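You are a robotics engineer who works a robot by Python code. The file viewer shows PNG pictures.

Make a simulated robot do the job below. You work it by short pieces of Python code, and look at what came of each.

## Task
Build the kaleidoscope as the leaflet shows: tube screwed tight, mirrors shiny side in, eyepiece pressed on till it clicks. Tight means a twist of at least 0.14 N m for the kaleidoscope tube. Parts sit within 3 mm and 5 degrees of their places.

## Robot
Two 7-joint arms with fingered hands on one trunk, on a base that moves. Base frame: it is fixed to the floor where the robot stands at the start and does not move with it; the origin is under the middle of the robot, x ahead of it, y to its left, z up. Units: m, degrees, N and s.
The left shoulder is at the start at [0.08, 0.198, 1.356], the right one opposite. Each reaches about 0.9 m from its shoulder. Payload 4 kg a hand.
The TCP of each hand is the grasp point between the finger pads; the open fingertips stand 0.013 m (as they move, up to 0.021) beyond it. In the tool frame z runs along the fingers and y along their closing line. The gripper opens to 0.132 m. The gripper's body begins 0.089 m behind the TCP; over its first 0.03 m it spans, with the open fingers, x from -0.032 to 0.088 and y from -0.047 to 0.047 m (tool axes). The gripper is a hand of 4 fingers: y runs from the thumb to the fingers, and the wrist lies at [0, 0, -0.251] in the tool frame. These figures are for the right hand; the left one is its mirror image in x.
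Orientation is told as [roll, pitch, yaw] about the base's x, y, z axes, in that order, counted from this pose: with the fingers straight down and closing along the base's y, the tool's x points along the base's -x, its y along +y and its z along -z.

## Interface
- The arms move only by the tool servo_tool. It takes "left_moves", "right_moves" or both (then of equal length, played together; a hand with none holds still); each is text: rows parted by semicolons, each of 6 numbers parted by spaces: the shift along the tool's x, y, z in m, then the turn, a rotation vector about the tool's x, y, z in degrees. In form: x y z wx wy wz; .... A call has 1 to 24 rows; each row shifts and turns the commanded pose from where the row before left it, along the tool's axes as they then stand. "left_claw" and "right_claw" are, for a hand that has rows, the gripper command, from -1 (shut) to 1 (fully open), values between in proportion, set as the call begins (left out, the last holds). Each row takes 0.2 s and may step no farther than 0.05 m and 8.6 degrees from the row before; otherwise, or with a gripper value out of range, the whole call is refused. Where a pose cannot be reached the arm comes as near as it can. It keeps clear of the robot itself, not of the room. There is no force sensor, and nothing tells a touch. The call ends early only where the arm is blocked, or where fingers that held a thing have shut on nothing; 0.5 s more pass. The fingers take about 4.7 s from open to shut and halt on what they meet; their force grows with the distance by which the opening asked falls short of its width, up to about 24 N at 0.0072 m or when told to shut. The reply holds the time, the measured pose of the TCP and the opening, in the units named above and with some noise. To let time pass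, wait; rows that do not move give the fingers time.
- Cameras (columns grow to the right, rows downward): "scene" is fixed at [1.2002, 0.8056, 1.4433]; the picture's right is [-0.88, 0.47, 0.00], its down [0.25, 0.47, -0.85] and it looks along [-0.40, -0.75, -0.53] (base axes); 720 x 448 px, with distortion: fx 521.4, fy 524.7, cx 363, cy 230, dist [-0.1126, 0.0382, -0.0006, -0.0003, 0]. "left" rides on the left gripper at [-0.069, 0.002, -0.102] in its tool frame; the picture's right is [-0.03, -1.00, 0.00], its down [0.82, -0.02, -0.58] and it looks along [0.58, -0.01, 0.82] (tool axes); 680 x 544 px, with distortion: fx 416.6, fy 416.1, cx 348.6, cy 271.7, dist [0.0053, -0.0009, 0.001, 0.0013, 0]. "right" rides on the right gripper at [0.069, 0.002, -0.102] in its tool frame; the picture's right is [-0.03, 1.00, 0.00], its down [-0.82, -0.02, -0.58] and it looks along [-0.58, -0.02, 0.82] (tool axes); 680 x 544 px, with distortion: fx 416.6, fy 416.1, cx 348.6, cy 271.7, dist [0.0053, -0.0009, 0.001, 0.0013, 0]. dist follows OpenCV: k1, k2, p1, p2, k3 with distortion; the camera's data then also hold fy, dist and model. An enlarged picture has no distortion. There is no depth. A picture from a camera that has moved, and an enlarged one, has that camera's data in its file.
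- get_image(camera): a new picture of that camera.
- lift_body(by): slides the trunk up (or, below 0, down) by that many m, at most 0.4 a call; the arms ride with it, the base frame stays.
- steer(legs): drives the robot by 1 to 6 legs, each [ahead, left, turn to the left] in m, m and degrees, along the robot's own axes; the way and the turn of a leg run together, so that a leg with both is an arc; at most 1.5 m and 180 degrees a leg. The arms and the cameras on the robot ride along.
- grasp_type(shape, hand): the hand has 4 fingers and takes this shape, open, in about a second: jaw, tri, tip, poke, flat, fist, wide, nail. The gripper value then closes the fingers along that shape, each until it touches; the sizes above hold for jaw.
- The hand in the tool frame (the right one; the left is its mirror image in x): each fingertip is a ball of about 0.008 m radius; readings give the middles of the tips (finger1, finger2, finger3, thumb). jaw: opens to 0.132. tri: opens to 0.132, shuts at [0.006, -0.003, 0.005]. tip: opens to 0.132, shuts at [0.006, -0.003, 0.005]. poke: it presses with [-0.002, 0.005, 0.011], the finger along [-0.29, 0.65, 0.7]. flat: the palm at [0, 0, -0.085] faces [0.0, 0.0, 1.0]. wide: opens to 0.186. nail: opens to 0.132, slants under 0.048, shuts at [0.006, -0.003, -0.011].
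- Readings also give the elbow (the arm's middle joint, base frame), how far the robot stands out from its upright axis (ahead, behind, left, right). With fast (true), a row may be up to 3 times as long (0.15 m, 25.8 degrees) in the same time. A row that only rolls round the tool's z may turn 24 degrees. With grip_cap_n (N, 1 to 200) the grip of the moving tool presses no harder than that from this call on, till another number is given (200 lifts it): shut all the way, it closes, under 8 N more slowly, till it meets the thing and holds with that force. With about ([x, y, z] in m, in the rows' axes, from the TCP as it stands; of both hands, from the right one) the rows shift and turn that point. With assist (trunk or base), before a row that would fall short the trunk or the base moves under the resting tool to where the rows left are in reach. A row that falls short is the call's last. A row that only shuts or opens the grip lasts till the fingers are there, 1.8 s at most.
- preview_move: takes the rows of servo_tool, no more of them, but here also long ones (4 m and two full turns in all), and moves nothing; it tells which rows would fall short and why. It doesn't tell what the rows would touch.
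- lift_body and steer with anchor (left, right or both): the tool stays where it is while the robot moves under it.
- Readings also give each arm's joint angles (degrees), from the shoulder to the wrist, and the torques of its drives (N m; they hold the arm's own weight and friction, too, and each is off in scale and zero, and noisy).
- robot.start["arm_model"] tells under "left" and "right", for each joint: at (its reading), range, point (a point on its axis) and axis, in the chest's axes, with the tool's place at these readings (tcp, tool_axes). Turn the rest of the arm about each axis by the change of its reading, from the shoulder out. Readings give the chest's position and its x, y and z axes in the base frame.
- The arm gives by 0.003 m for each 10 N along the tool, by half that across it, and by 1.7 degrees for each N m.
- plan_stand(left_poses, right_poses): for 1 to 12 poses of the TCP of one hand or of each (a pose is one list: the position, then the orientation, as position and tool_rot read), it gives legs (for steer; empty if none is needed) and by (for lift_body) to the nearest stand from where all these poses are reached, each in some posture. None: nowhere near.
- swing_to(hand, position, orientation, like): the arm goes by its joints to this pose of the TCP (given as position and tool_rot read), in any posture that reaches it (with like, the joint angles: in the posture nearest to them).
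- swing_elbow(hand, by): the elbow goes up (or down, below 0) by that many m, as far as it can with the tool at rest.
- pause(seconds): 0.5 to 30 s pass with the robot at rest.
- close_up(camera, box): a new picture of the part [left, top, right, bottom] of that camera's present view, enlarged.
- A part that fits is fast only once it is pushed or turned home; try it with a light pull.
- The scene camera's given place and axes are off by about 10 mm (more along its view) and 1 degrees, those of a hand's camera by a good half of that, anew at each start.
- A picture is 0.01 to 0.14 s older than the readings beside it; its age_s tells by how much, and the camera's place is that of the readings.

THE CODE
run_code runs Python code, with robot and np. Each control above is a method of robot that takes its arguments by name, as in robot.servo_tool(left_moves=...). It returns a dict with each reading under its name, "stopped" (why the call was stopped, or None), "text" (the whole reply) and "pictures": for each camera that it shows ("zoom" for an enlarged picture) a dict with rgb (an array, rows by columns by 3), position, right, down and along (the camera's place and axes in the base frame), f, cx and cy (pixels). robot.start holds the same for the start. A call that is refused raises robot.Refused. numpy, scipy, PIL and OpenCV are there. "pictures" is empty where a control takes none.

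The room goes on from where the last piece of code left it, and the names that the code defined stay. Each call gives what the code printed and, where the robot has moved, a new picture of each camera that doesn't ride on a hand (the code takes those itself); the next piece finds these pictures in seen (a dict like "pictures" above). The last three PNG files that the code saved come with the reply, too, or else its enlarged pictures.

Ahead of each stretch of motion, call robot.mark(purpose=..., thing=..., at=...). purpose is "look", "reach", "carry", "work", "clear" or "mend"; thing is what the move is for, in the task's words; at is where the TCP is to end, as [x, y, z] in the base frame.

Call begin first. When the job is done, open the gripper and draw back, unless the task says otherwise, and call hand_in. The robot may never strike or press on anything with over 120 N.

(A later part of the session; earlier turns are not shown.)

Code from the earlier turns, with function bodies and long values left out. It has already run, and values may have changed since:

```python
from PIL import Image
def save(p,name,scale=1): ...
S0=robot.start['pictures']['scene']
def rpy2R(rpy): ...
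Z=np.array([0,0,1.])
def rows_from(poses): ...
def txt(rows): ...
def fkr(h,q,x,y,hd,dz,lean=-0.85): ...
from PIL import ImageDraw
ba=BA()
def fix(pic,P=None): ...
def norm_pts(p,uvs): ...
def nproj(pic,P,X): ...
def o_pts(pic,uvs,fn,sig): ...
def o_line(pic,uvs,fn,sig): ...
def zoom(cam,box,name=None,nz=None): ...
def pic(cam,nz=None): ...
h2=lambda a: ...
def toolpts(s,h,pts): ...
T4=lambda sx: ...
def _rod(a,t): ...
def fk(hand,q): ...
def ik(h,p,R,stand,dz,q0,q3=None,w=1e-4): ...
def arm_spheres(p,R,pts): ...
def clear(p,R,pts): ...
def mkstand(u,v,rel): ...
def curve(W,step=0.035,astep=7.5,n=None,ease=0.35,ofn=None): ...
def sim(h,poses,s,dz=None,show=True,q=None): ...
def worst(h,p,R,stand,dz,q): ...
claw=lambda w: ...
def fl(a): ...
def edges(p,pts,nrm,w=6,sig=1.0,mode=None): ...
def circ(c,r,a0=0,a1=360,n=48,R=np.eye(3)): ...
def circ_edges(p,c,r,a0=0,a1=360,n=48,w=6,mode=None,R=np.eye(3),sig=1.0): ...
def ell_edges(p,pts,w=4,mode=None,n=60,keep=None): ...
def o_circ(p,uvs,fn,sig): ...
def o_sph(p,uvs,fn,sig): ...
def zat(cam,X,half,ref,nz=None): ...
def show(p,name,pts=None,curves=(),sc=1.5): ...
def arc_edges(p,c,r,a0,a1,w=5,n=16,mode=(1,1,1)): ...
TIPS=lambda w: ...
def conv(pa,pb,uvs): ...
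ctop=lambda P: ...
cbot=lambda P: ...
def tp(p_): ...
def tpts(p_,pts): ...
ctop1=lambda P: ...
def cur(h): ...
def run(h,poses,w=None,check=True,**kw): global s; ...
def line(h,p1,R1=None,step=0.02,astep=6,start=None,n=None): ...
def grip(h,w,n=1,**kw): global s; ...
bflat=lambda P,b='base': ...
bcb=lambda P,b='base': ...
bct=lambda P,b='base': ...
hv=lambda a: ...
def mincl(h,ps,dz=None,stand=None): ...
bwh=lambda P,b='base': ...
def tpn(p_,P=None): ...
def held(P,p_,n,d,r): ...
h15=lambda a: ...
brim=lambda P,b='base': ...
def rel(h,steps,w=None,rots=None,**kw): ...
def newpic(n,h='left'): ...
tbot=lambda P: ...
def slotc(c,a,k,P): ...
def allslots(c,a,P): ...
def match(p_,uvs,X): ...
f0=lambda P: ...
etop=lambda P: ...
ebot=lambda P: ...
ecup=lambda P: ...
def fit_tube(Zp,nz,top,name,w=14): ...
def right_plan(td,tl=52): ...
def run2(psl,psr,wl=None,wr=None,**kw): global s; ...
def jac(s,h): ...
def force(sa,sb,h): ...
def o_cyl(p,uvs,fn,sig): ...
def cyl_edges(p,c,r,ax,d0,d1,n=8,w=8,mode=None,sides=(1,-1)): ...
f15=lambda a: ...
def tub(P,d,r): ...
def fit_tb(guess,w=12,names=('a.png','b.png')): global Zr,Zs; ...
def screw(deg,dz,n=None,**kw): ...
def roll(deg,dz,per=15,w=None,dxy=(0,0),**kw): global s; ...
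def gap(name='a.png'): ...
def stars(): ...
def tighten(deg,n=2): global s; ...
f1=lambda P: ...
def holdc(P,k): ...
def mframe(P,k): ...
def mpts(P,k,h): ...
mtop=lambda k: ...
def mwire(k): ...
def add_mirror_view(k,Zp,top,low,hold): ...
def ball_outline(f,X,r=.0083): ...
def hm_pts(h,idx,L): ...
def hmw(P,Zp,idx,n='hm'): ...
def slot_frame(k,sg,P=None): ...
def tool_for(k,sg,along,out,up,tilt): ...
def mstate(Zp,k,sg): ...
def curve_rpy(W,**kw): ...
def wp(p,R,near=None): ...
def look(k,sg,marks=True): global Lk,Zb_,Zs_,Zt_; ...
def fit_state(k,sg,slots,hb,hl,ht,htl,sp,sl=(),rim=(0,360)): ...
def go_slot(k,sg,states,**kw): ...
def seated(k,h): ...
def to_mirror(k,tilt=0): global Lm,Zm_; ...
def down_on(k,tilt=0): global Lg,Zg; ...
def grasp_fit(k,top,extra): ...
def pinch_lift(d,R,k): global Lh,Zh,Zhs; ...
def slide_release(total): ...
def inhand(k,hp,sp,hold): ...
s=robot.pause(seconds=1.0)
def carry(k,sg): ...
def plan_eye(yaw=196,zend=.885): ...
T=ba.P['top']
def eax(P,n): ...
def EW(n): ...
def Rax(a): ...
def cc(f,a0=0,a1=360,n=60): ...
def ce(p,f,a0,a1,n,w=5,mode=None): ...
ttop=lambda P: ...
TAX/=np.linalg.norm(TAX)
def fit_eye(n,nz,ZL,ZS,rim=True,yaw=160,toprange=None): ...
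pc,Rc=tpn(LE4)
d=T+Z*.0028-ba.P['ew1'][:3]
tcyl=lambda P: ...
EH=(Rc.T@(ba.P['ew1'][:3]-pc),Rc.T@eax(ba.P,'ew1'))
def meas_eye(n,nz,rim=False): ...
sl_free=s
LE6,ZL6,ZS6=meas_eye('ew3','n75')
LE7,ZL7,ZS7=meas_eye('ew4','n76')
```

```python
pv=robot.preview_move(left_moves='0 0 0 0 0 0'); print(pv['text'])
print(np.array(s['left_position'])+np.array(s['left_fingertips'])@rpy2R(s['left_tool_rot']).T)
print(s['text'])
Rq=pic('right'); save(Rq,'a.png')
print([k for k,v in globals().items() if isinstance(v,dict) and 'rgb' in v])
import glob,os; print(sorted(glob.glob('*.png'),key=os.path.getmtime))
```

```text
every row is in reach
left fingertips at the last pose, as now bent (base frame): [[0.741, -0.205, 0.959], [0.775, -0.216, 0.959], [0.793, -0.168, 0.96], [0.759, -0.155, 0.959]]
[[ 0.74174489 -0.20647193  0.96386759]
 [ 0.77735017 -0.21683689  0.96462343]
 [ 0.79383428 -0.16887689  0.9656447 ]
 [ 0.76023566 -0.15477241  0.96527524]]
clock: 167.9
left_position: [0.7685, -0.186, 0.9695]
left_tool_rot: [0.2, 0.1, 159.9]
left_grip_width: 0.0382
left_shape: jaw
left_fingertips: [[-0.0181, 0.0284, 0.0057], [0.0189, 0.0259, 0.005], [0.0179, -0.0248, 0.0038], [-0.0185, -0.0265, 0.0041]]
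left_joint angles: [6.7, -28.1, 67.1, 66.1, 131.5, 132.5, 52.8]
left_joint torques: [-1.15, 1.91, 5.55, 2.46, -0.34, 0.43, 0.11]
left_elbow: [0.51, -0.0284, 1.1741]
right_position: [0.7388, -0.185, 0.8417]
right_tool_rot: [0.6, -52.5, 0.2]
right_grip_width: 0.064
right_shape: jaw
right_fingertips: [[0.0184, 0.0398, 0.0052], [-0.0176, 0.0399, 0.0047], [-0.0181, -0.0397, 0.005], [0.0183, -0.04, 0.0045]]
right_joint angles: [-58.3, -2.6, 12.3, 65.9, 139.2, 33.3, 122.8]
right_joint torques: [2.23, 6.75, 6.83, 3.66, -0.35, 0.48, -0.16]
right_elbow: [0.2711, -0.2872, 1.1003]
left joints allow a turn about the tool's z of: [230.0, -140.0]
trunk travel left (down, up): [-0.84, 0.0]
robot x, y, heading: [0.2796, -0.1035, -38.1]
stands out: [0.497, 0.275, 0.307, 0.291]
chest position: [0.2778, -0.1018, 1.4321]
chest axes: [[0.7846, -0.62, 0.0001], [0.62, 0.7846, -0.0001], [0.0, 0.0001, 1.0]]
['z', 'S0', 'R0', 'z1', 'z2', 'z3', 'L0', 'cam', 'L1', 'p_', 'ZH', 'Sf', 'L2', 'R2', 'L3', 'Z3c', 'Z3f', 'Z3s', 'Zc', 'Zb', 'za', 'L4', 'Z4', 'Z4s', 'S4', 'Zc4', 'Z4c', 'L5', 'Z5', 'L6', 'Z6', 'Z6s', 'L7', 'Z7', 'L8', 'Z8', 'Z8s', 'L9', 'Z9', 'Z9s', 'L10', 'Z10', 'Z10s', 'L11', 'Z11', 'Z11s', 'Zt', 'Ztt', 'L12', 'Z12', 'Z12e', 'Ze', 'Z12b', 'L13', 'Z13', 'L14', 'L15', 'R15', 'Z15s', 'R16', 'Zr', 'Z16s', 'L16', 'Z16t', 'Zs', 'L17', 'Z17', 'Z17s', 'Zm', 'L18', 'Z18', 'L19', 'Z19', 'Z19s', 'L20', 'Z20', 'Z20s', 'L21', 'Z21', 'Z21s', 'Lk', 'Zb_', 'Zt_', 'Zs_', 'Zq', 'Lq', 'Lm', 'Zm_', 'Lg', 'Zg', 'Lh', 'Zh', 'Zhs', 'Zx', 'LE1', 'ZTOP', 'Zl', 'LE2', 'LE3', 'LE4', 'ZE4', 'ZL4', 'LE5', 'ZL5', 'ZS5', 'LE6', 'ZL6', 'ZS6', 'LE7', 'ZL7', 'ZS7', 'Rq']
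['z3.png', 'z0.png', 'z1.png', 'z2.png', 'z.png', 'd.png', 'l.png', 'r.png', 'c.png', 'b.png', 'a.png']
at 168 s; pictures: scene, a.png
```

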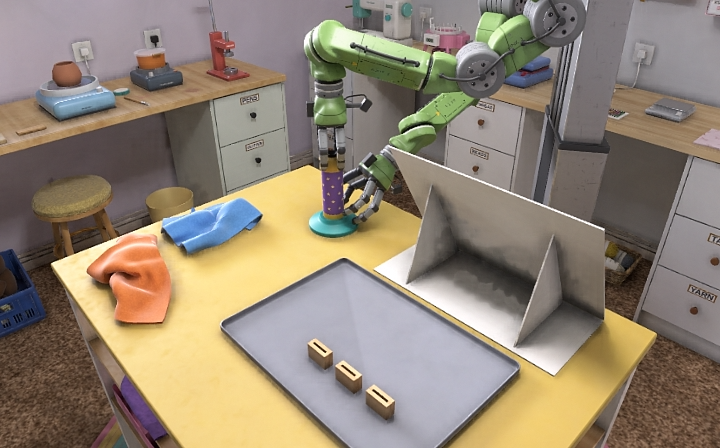

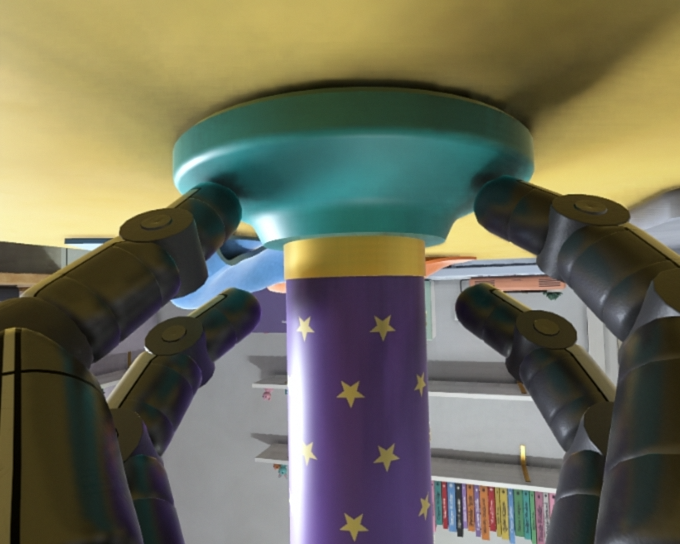

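```python
rel('left',[[0,0,-.0025],[0,0,-.0025]])
print(force(sl_free,s,'left'), s['left_fingertips']); print(s['text'][:120])
LE8,ZL8,ZS8=meas_eye('ew5','n77')
```

```text
t 168.7 stopped None robot [0.2795, -0.1035, -38.1] chest [0.2762, -0.1026, 1.433]
left [0.7685, -0.1861, 0.9691] [0.3, 0.3, 159.7] w 0.0384 q [6.7, -27.9, 66.7, 66.1, 131.7, 132.2, 53.0] tau [-1.45, 0.1, 2.51, 0.32, -0.17, 0.33, 0.13] elb [0.5109, -0.027, 1.1707]
at [ 0.7686 -0.1856  0.9687] err mm [-0.2  0.   4.6] deg [ 0.06 -0.12  0.09] leaflet clearance 0.125
[ -1.4   0.8 -19.7] [[-0.0176, 0.0283, 0.0031], [0.0189, 0.0259, 0.005], [0.0179, -0.0248, 0.0038], [-0.0192, -0.0261, 0.005]]
clock: 168.7
left_position: [0.7685, -0.1861, 0.9691]
left_tool_rot: [0.3, 0.3, 159.7]
left_grip_width: 0.0384
left_shap
{'ew5lt': 0.33, 'ew5lc': 0.17, 'ew5lb': 0.32, 'ew5sb': 2.64, 'ew5tc': 0.79}
{'ew5lt': 0.25, 'ew5lc': 0.17, 'ew5lb': 0.25, 'ew5sb': 0.19, 'ew5tc': 1.21}
eye-top mm [-0.   -0.27 -8.9 ] tilt deg [-0.13  0.09] sd [0.08 0.12 0.1  2.56 2.93] nz [-0.6  -0.71 -0.36 -0.25 -0.58 -0.22]
in hand mm [-0.71  0.75 18.9 ] [ 0.0026  0.0019 -1.    ]
at 169 s; pictures: scene, a.png, b.png
```

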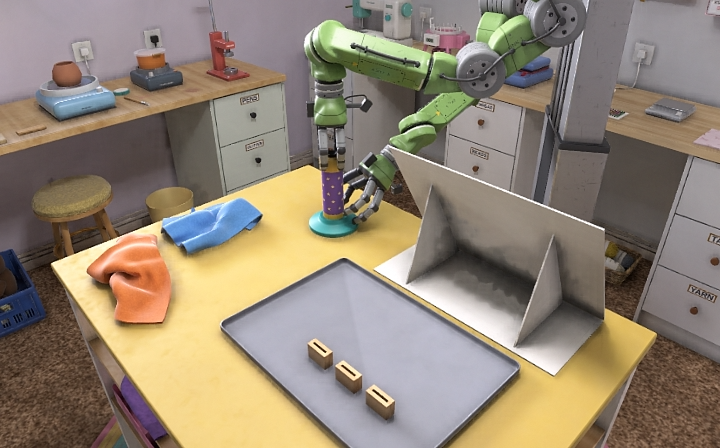

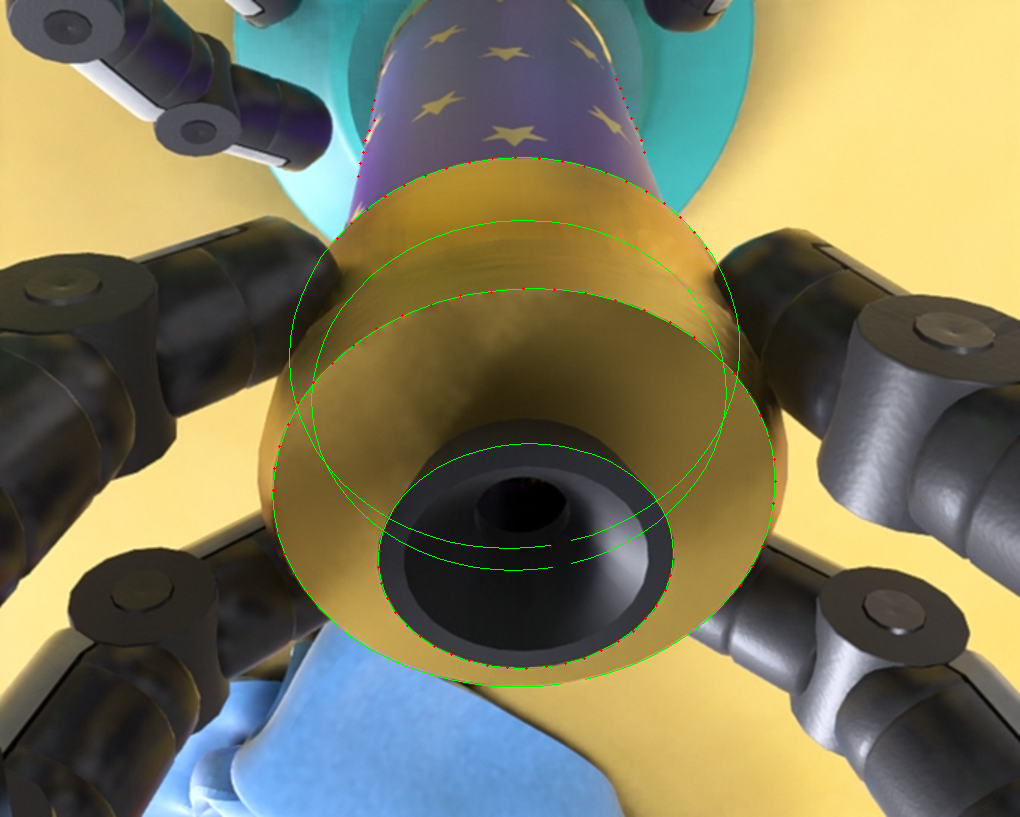

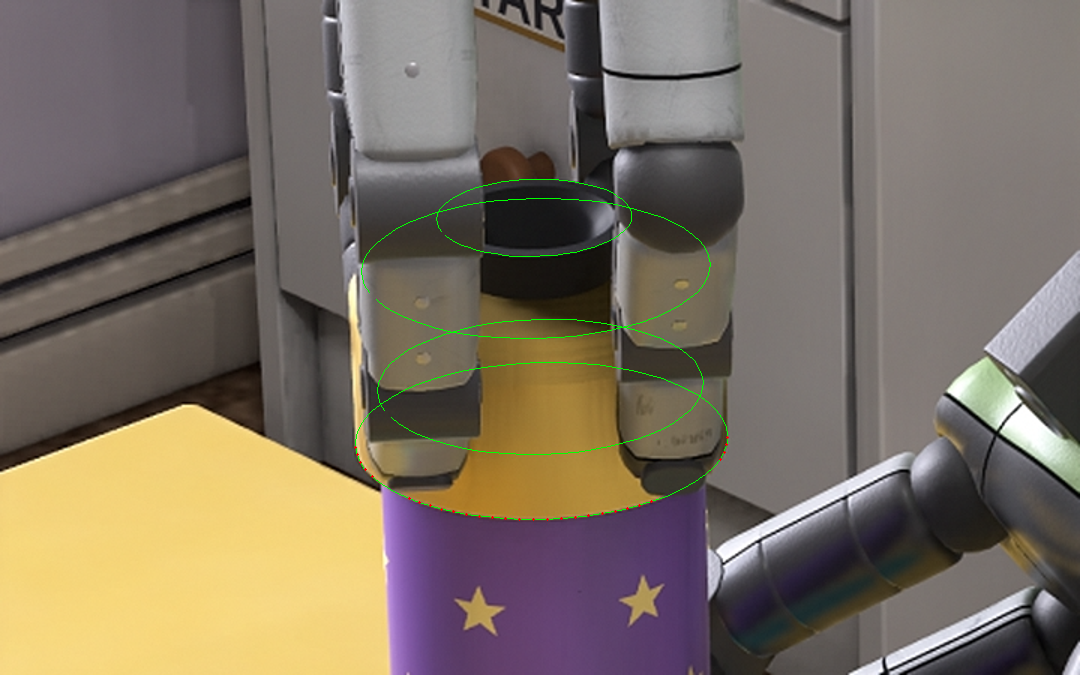

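```python
for nm,f in (('z1','a.png'),('z2','b.png'),('z3','c.png')): show(globals()[nm],f) if 'cam' in globals()[nm] else Image.fromarray(globals()[nm]['rgb']).resize((1020,816)).save(f)
```

```text
at 169 s; pictures: a.png, b.png, c.png
```

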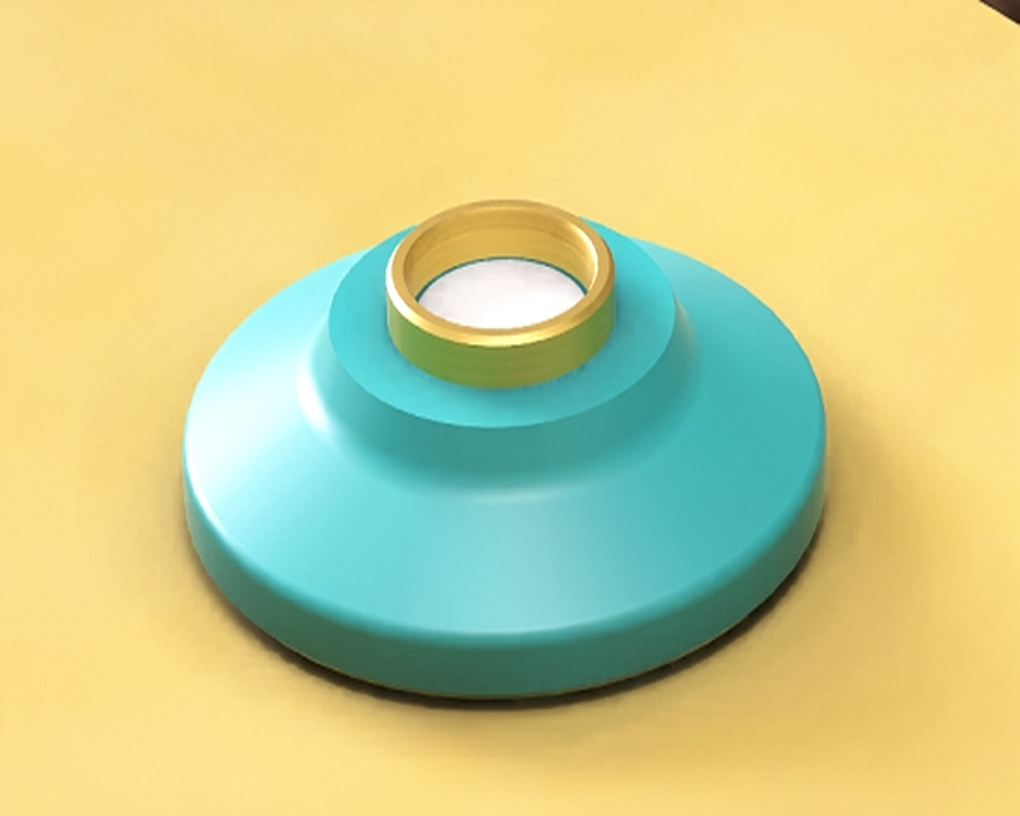

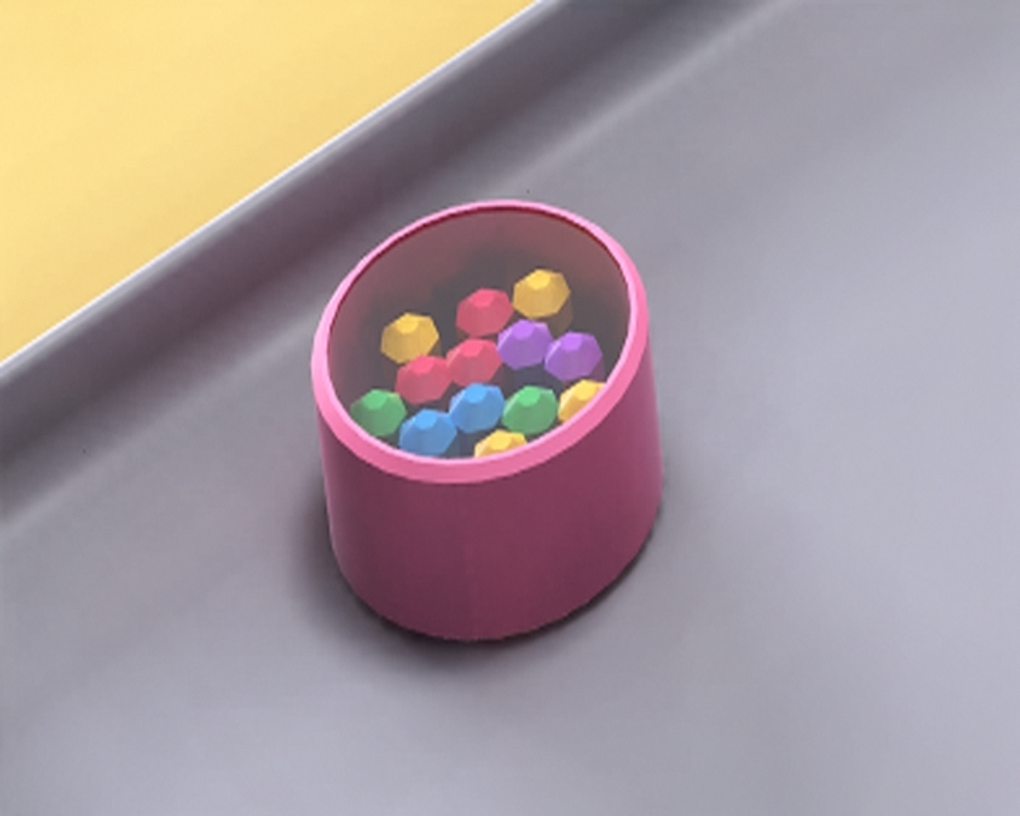

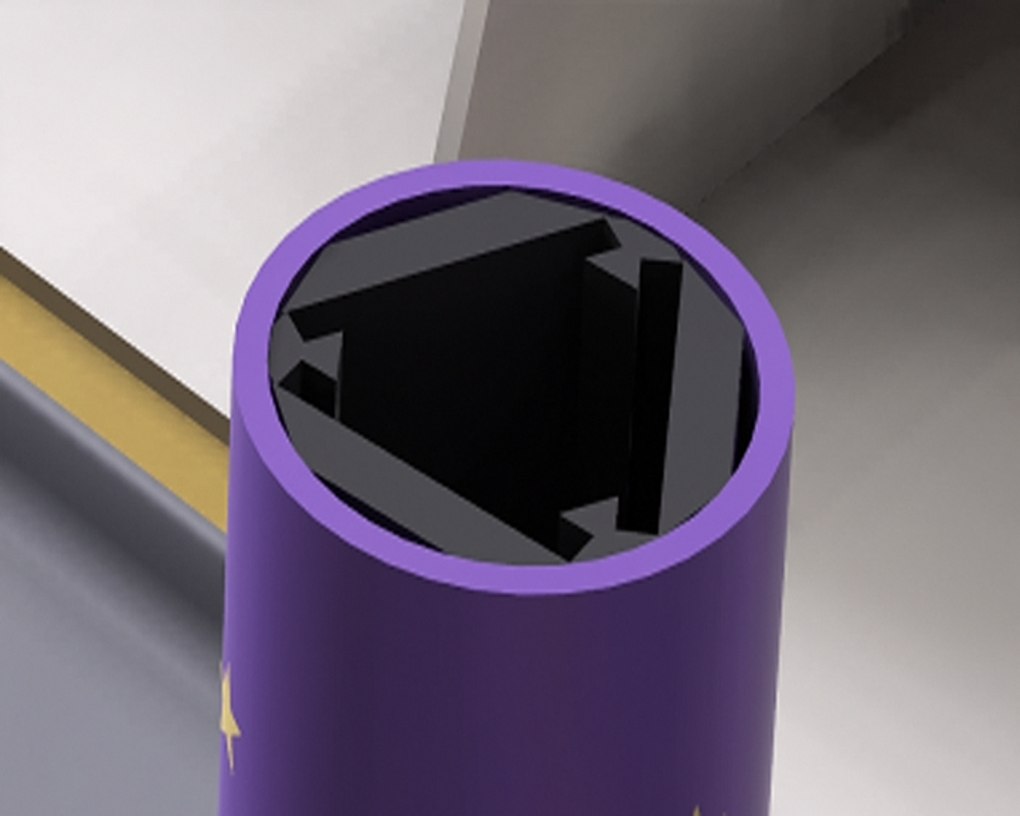

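```python
names=['z','R0','L0','L1','ZH','Sf','L2','R2','za','cam','p_']; files=['z0.png','z.png','d.png','l.png','r.png','z1.png','z2.png','z3.png']
ims=[(n,Image.fromarray(globals()[n]['rgb'])) for n in names]+[(f,Image.open(f).convert('RGB')) for f in files]
sh=Image.new('RGB',(5*280,4*224))
for i,(n,im) in enumerate(ims):
    t=im.resize((280,224)); ImageDraw.Draw(t).text((4,4),n,fill='red'); sh.paste(t,(i%5*280,i//5*224))
sh.save('a.png')
```

```text
at 169 s; pictures: a.png
```

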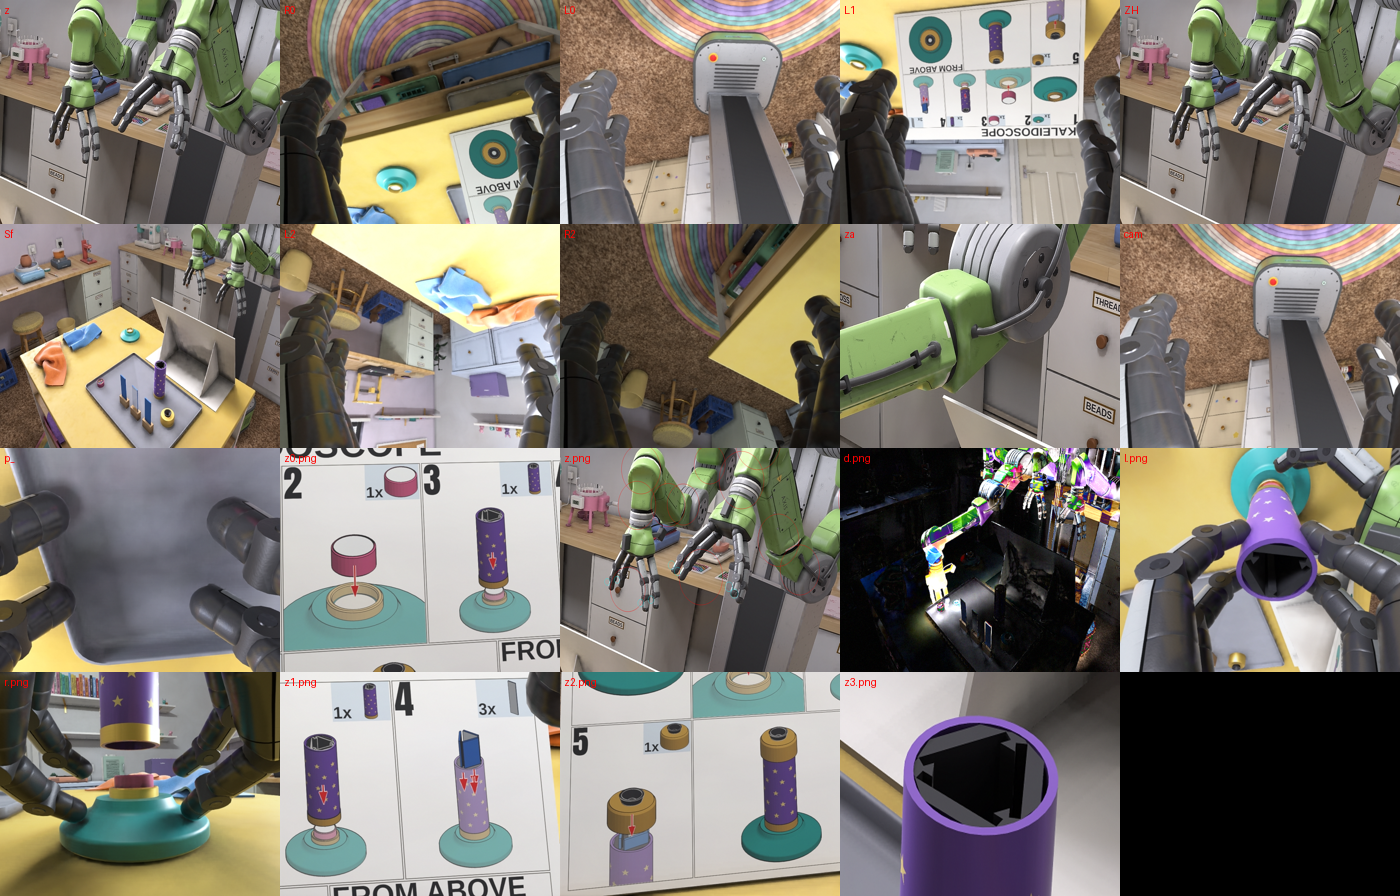

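```python
im=Image.open('z2.png').convert('RGB'); print(im.size); W_,H_=im.size
im.crop((int(W_*.6),int(H_*.2),int(W_*.98),int(H_*.9))).resize((int(W_*.38*1100/(H_*.7)),1100),Image.BICUBIC).save('a.png')
im.crop((int(W_*.1),int(H_*.48),int(W_*.42),int(H_*.98))).resize((int(W_*.32*900/(H_*.5)),900),Image.BICUBIC).save('b.png')
```

```text
(1020, 817)
at 169 s; pictures: a.png, b.png
```

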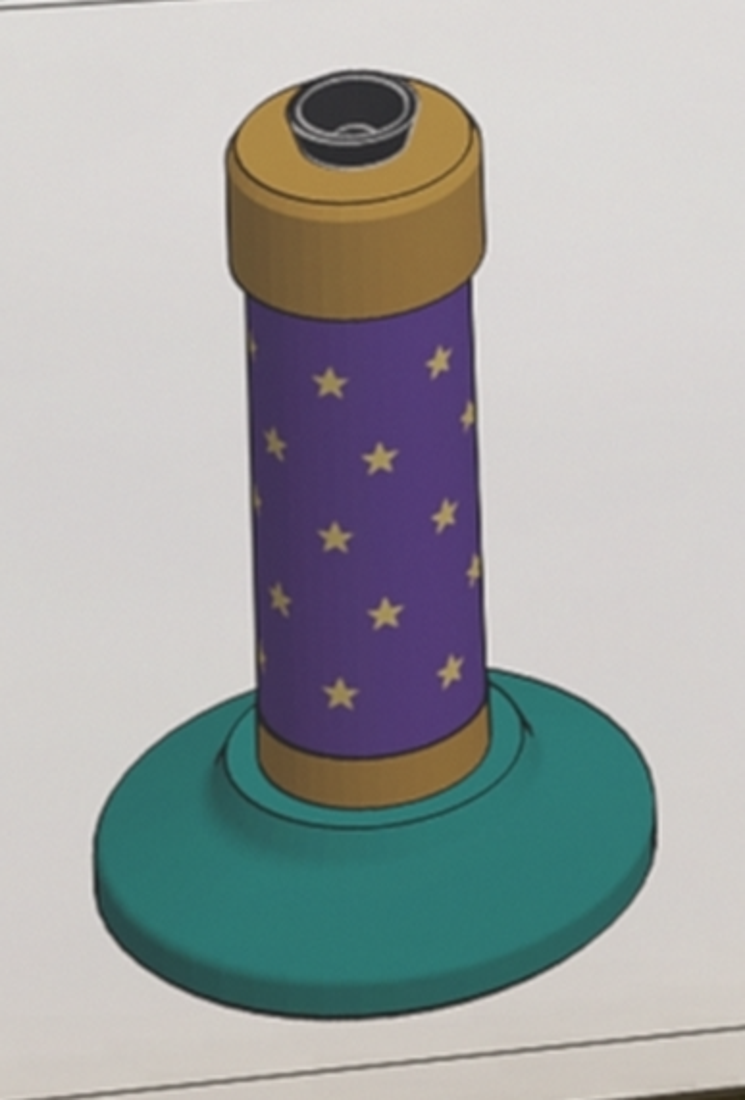

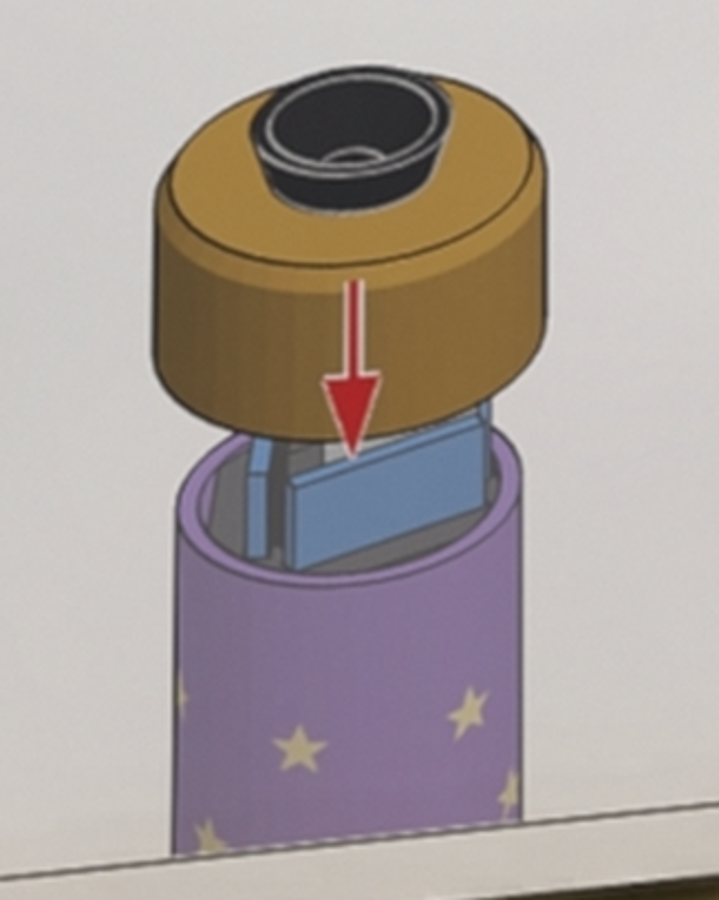

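```python
robot.mark(purpose='work',thing='eyepiece',at=fl(cur('left')[0]+Z*.002))
rel('left',[[0,0,.005],[0,0,.005],[0,0,.0022],[0,0,.0013]])
print(force(sl_free,s,'left'),force(sl_free,s,'right'), s['left_fingertips'],s['right_position'])
LE9,ZL9,ZS9=meas_eye('ew6','n78')
Rq2=pic('right'); save(Rq2,'c.png')
```

```text
t 169.8 stopped None robot [0.2795, -0.1035, -38.1] chest [0.2802, -0.1029, 1.4327]
left [0.7673, -0.1857, 0.9697] [0.1, -0.1, 159.6] w 0.038 q [6.5, -28.5, 67.5, 66.3, 130.9, 133.3, 52.2] tau [-1.56, 6.25, 11.05, 7.26, -0.04, 0.88, 0.21] elb [0.5087, -0.026, 1.1729]
at [ 0.7674 -0.1848  0.9696] err mm [ -1.2   0.9 -12.7] deg [ 0.22  0.42 -0.1 ] leaflet clearance 0.127
[-4.8  2.5  3.6] [-1.2 -1.4  1.8] [[-0.0178, 0.0271, 0.0039], [0.0189, 0.0259, 0.005], [0.0179, -0.0248, 0.0038], [-0.0192, -0.0261, 0.005]] [0.739, -0.1858, 0.8411]
{'ew6lt': 0.38, 'ew6lc': 0.19, 'ew6lb': 0.31, 'ew6sb': 0.31, 'ew6tc': 0.8}
{'ew6lt': 0.3, 'ew6lc': 0.21, 'ew6lb': 0.32, 'ew6sb': 0.32, 'ew6tc': 1.21}
eye-top mm [-0.71  0.08 -8.65] tilt deg [-0.41  0.35] sd [0.08 0.13 0.1  2.68 2.96] nz [-0.98 -0.36 -0.2  -3.19 -0.78 -0.22]
in hand mm [-0.64  0.68 19.76] [-0.0088 -0.0016 -1.    ]
at 170 s; pictures: scene, a.png, b.png, c.png
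```

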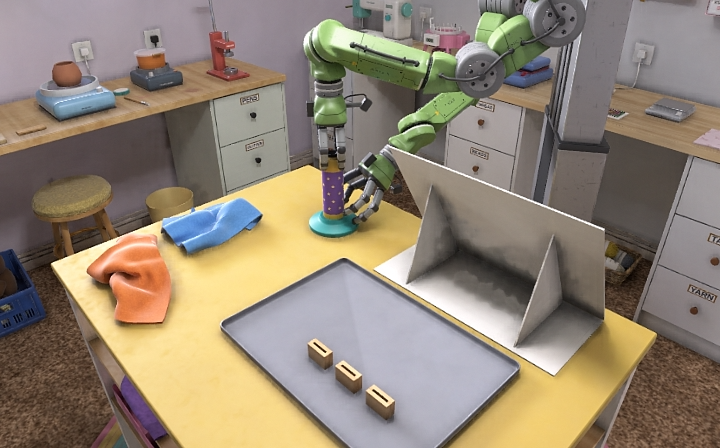

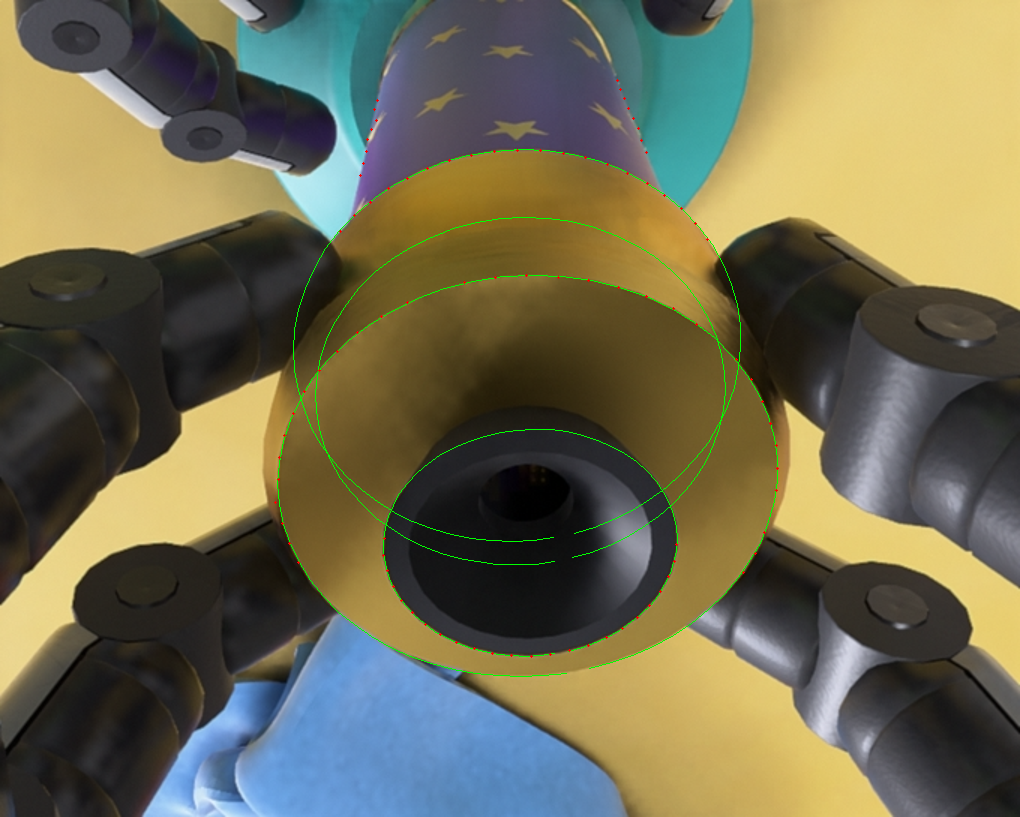

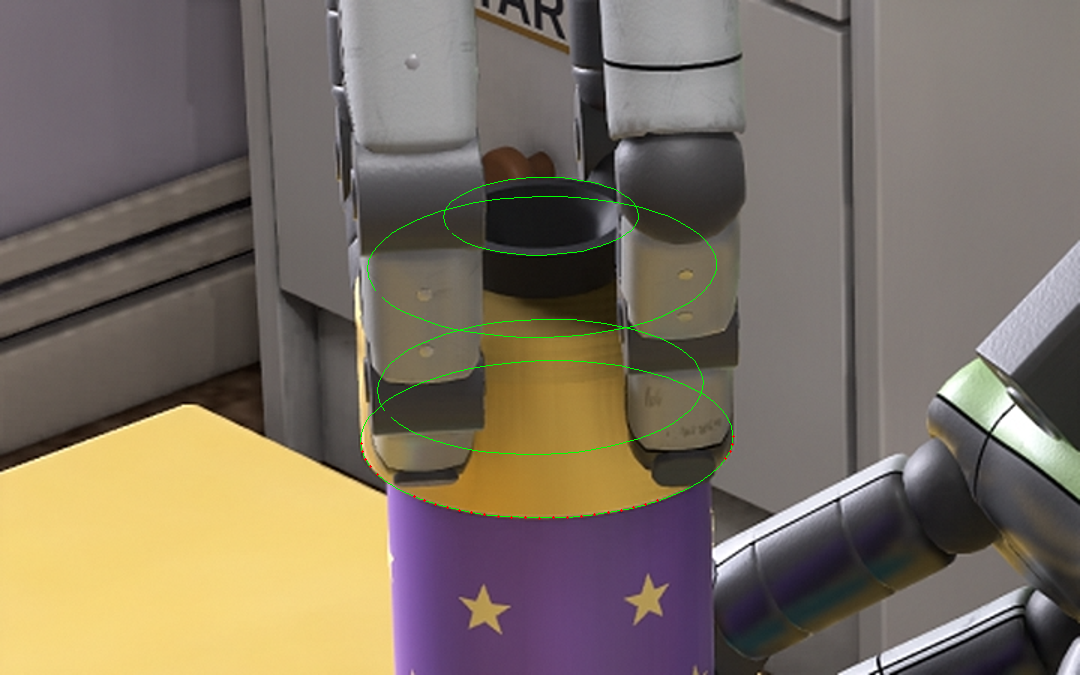

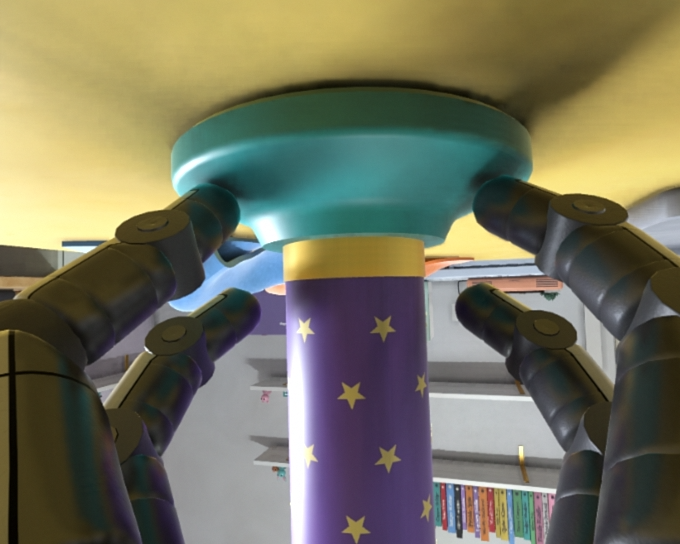

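```python
g=[robot.get_image(camera='scene') for _ in range(3)]
print(g[0].keys())
for x in g:
    if 'left_joint torques' in x: print(x['left_joint torques'],force(sl_free,x,'left'),force(sl_free,x,'right'))
print(robot.preview_move(left_moves='0 0 0 0 0 0')['text'])
print((np.array(s['left_position'])+np.array(s['left_fingertips'])@rpy2R(s['left_tool_rot']).T).round(4))
def star_gap(Zp):
    im=Zp['rgb'].astype(float); y=im[...,1]-im[...,2]; o=[]
    for x0,y0 in ((320,406),(429,399)):
        sub=np.clip(y[y0-24:y0+24,x0-24:x0+24],-20,40)+20; yy,xx=np.mgrid[y0-24:y0+24,x0-24:x0+24]
        cx,cy=(sub*xx).sum()/sub.sum(),(sub*yy).sum()/sub.sum(); o+=[cx,cy]
    xm=(o[0]+o[2])/2; e=edges(Zp,[np.array([xm+d,340.]) for d in range(-40,20,4)],[np.array([0,1.])]*15,14)
    return np.round(o+[e[:,1].mean(),((o[1]+o[3])/2-e[:,1].mean())/4.03],2)
for Zp in (ZS6,ZS7,ZS8,ZS9): print(star_gap(Zp))
```

```text
dict_keys(['stopped', 'text', 'taken', 'pictures'])
every row is in reach
left fingertips at the last pose, as now bent (base frame): [[0.741, -0.205, 0.967], [0.775, -0.216, 0.967], [0.793, -0.168, 0.968], [0.758, -0.154, 0.968]]
[[ 0.7412 -0.2049  0.9659]
 [ 0.776  -0.2166  0.9647]
 [ 0.7927 -0.1687  0.9658]
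 [ 0.7584 -0.1545  0.9647]]
[319.2  407.37 427.81 399.91 337.26  16.47]
[319.26 407.45 427.89 400.08 345.09  14.56]
[319.17 407.5  427.78 400.05 345.13  14.55]
[322.59 406.57 431.16 399.52 344.27  14.58]
at 170 s; pictures: scene
```

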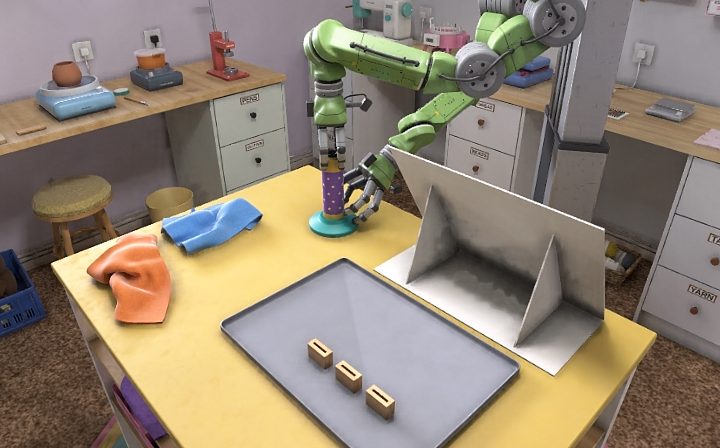

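```python
pl,Rl=cur('left'); pr,Rr=cur('right')
dl=np.cumsum([[0,0,0],[0,0,.008],[0,0,.02],[0,0,.026],[-.008,0,.026],[-.014,0,.02],[-.014,0,.012],[-.006,0,.004]],axis=0)
dr=np.cumsum([[0,0,0],[0,0,.005],[-.004,0,.009],[-.014,0,.014],[-.024,0,.018],[-.026,-.002,.018],[-.02,-.003,.014],[-.008,-.001,.006]],axis=0)
psl=[(pl+d,Rl) for d in dl]; psr=[(pr+d,Rr) for d in dr]
assert mincl('left',psl)>.03
q=np.array(s['right_joint angles']); stand=s['robot x, y, heading']; dz=s['chest position'][2]-1.3586
for p,R in psr[1:]:
    q,e,ea=ik('right',p,R,stand,dz,q,w=2e-3); c=clear(*fkr('right',q,*stand,dz)); assert c>.02,c
pv=robot.preview_move(left_moves=txt(rows_from(psl)),right_moves=txt(rows_from(psr))); print(pv['text']); assert 'every row is in reach' in pv['text']
robot.mark(purpose='clear',thing='eyepiece',at=fl(psl[-1][0]))
rel('left',[[.0005,-.0003,-.0022],[0,0,0]],w=0.064)
print(s['left_fingertips'])
assert s['left_grip_width']>.058
run2(psl,psr)
ZF1=zat('scene',np.r_[T[:2],.89],85,S0); show(ZF1,'a.png')
ZF2=zat('scene',T+Z*.008,36,S0); show(ZF2,'b.png',None,[cc(f) for f in EW('ew5')]); print(star_gap(ZF2))
Rq3=pic('right'); Image.fromarray(Rq3['rgb'][::-1,::-1]).resize((1020,816)).save('c.png')
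```

```text
[0.102 0.104 0.107 0.114 0.118 0.119 0.12 ] [  2. -45.  95.  67. 109. 160.  34.]
every row is in reach
left fingertips at the last pose, as now bent (base frame): [[0.698, -0.206, 1.083], [0.733, -0.216, 1.083], [0.751, -0.168, 1.084], [0.716, -0.155, 1.084]]
right fingertips at the last pose, as now bent (base frame): [[0.635, -0.151, 0.904], [0.657, -0.151, 0.933], [0.658, -0.231, 0.933], [0.636, -0.231, 0.904]]
t 170.7 stopped None robot [0.2795, -0.1035, -38.1] chest [0.2787, -0.1021, 1.4315]
left [0.7671, -0.1852, 0.9712] [0.2, -0.2, 159.7] w 0.0444 q [6.7, -28.3, 67.4, 66.1, 131.0, 133.3, 52.2] tau [-1.31, 6.79, 10.52, 6.25, -0.27, 0.27, 0.12] elb [0.5069, -0.0265, 1.1715]
at [ 0.767  -0.1851  0.9697] err mm [-0.9 -0.1  2.3] deg [0.01 0.23 0.08] leaflet clearance 0.125
[[-0.0175, 0.0322, 0.0046], [0.0178, 0.03, 0.0057], [0.0177, -0.0284, 0.0053], [-0.019, -0.0304, 0.0052]]
Traceback (most recent call last):
  File "code107", line 13, in <module>
    assert s['left_grip_width']>.058
           ^^^^^^^^^^^^^^^^^^^^^^^^^
AssertionError
at 171 s; pictures: scene
```

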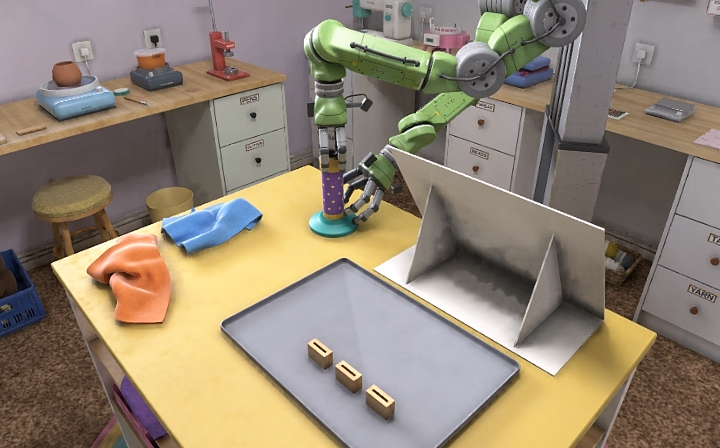

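```python
grip('left',0.066)
assert s['left_grip_width']>.058
run2(psl,psr)
ZF1=zat('scene',np.r_[T[:2],.89],85,S0); show(ZF1,'a.png')
ZF2=zat('scene',T+Z*.008,36,S0); show(ZF2,'b.png',None,[cc(f) for f in EW('ew5')]); print(star_gap(ZF2))
Rq3=pic('right'); Image.fromarray(Rq3['rgb'][::-1,::-1]).resize((1020,816)).save('c.png')
```

```text
t 171.4 stopped None robot [0.2795, -0.1035, -38.1] chest [0.2785, -0.102, 1.4314]
left [0.7666, -0.1857, 0.971] [0.3, -0.3, 159.7] w 0.0651 q [6.6, -28.2, 67.4, 66.0, 131.0, 133.3, 52.3] tau [-1.29, 7.71, 10.91, 6.82, -0.17, 0.08, 0.12] elb [0.5069, -0.0265, 1.1715]
[[-0.0181, 0.0397, 0.0045], [0.0179, 0.0409, 0.0058], [0.0184, -0.0396, 0.0052], [-0.0194, -0.0412, 0.0047]]
t 173.3 stopped None robot [0.2795, -0.1035, -38.1] chest [0.2778, -0.1022, 1.4348]
left [0.7253, -0.1845, 1.0865] [0.2, -0.2, 159.7] w 0.0652 q [2.8, -43.4, 92.4, 68.4, 108.1, 161.6, 33.3] tau [-1.02, 6.1, 11.39, 6.5, -0.19, 0.21, 0.14] elb [0.4904, -0.018, 1.2267]
right [0.6405, -0.1889, 0.9225] [0.1, -52.2, 0.9] w 0.0638 q [-65.2, -27.4, 23.5, 93.4, 136.7, 51.7, 115.2] tau [1.11, 5.32, 8.96, 6.87, -0.49, -0.65, 0.09] elb [0.1704, -0.3347, 1.1103]
left at [ 0.7256 -0.1856  1.0864] err mm [ 0.2 -0.8  0.9] deg [-0.03  0.03  0.01] leaflet 0.163
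right at [ 0.6416 -0.1904  0.923 ] err mm [-1.3  1.8 -2.2] deg [-0.7   0.24 -0.1 ] leaflet 0.143
[320.08 407.62 428.75 399.96 345.11  14.56]
at 173 s; pictures: scene, a.png, b.png, c.png
```

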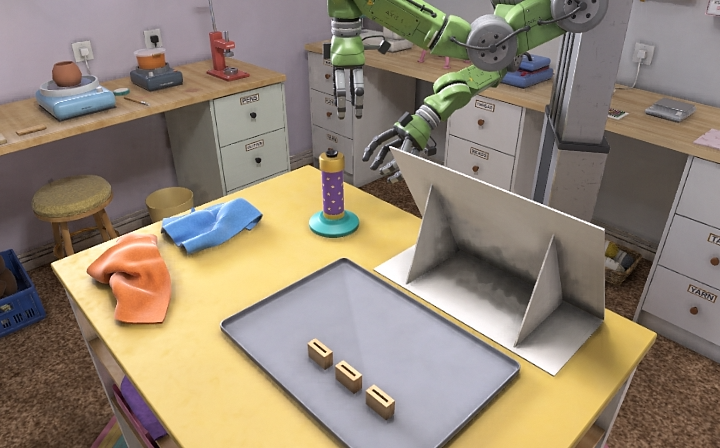

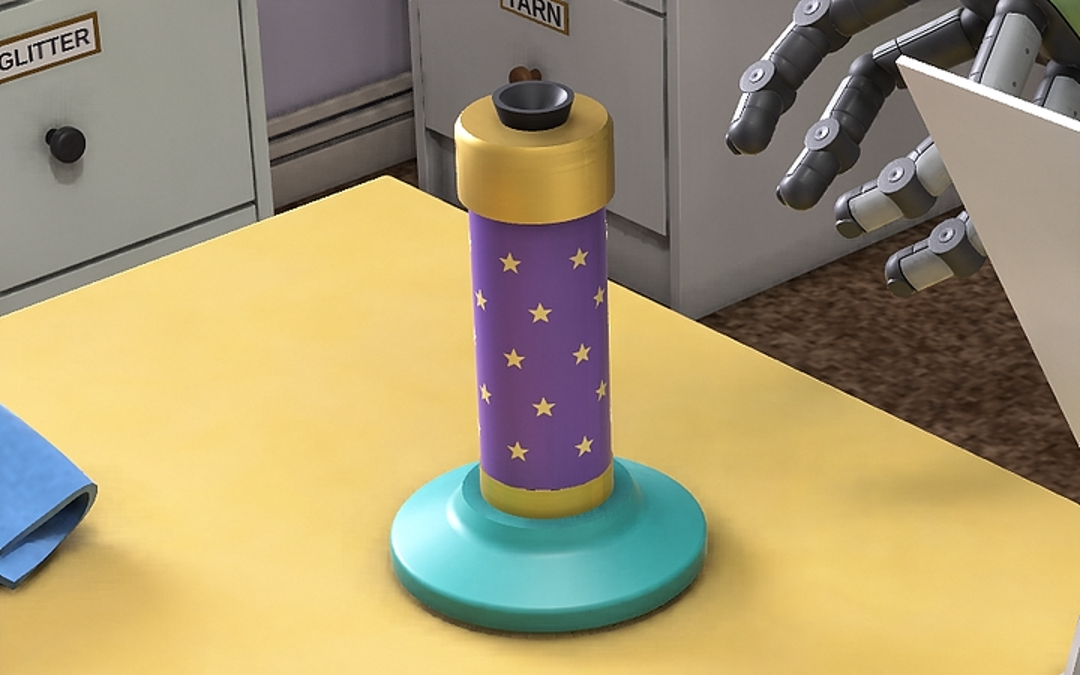

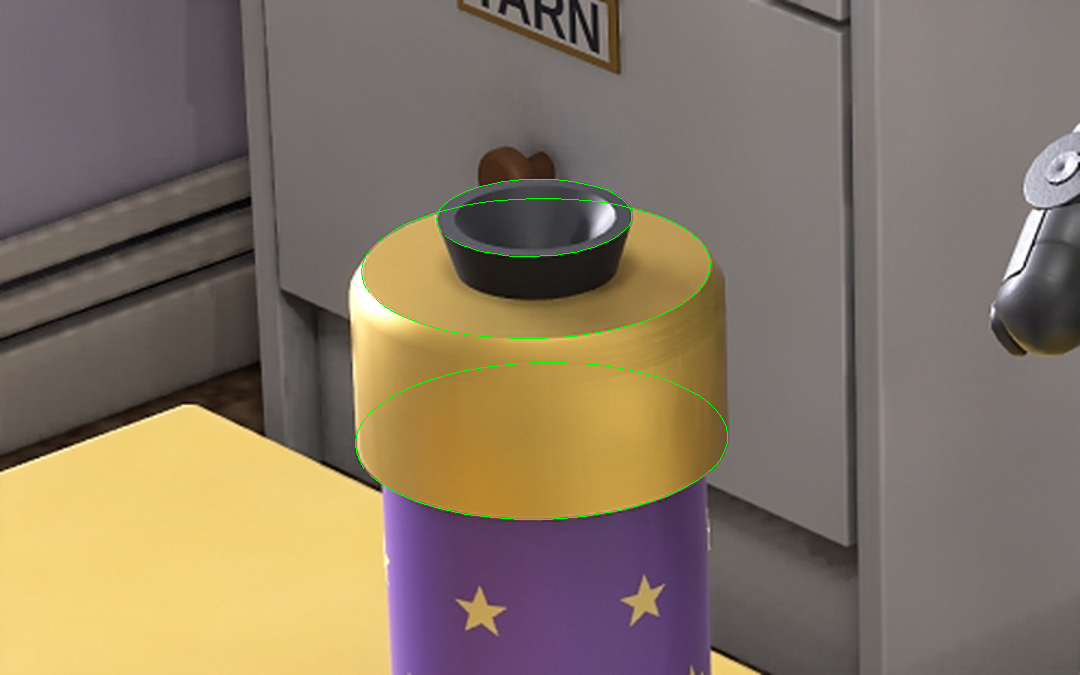

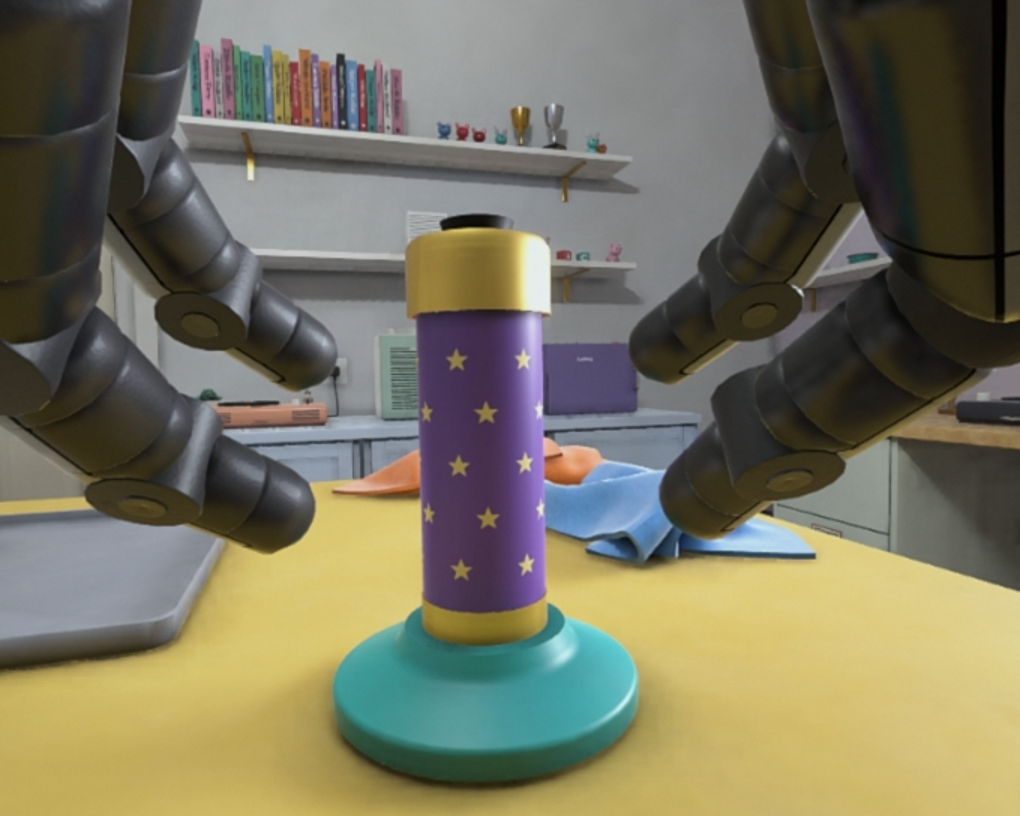

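```python
Sn=pic('scene')
Image.fromarray(np.concatenate([S0['rgb'],Sn['rgb']],0)).resize((1080,1344),Image.BICUBIC).save('a.png')
Zb2=zat('right',np.r_[T[:2],.832],70,Rq3); Image.fromarray(Zb2['rgb'][::-1,::-1]).save('b.png')
```

```text
at 173 s; pictures: a.png, b.png
```

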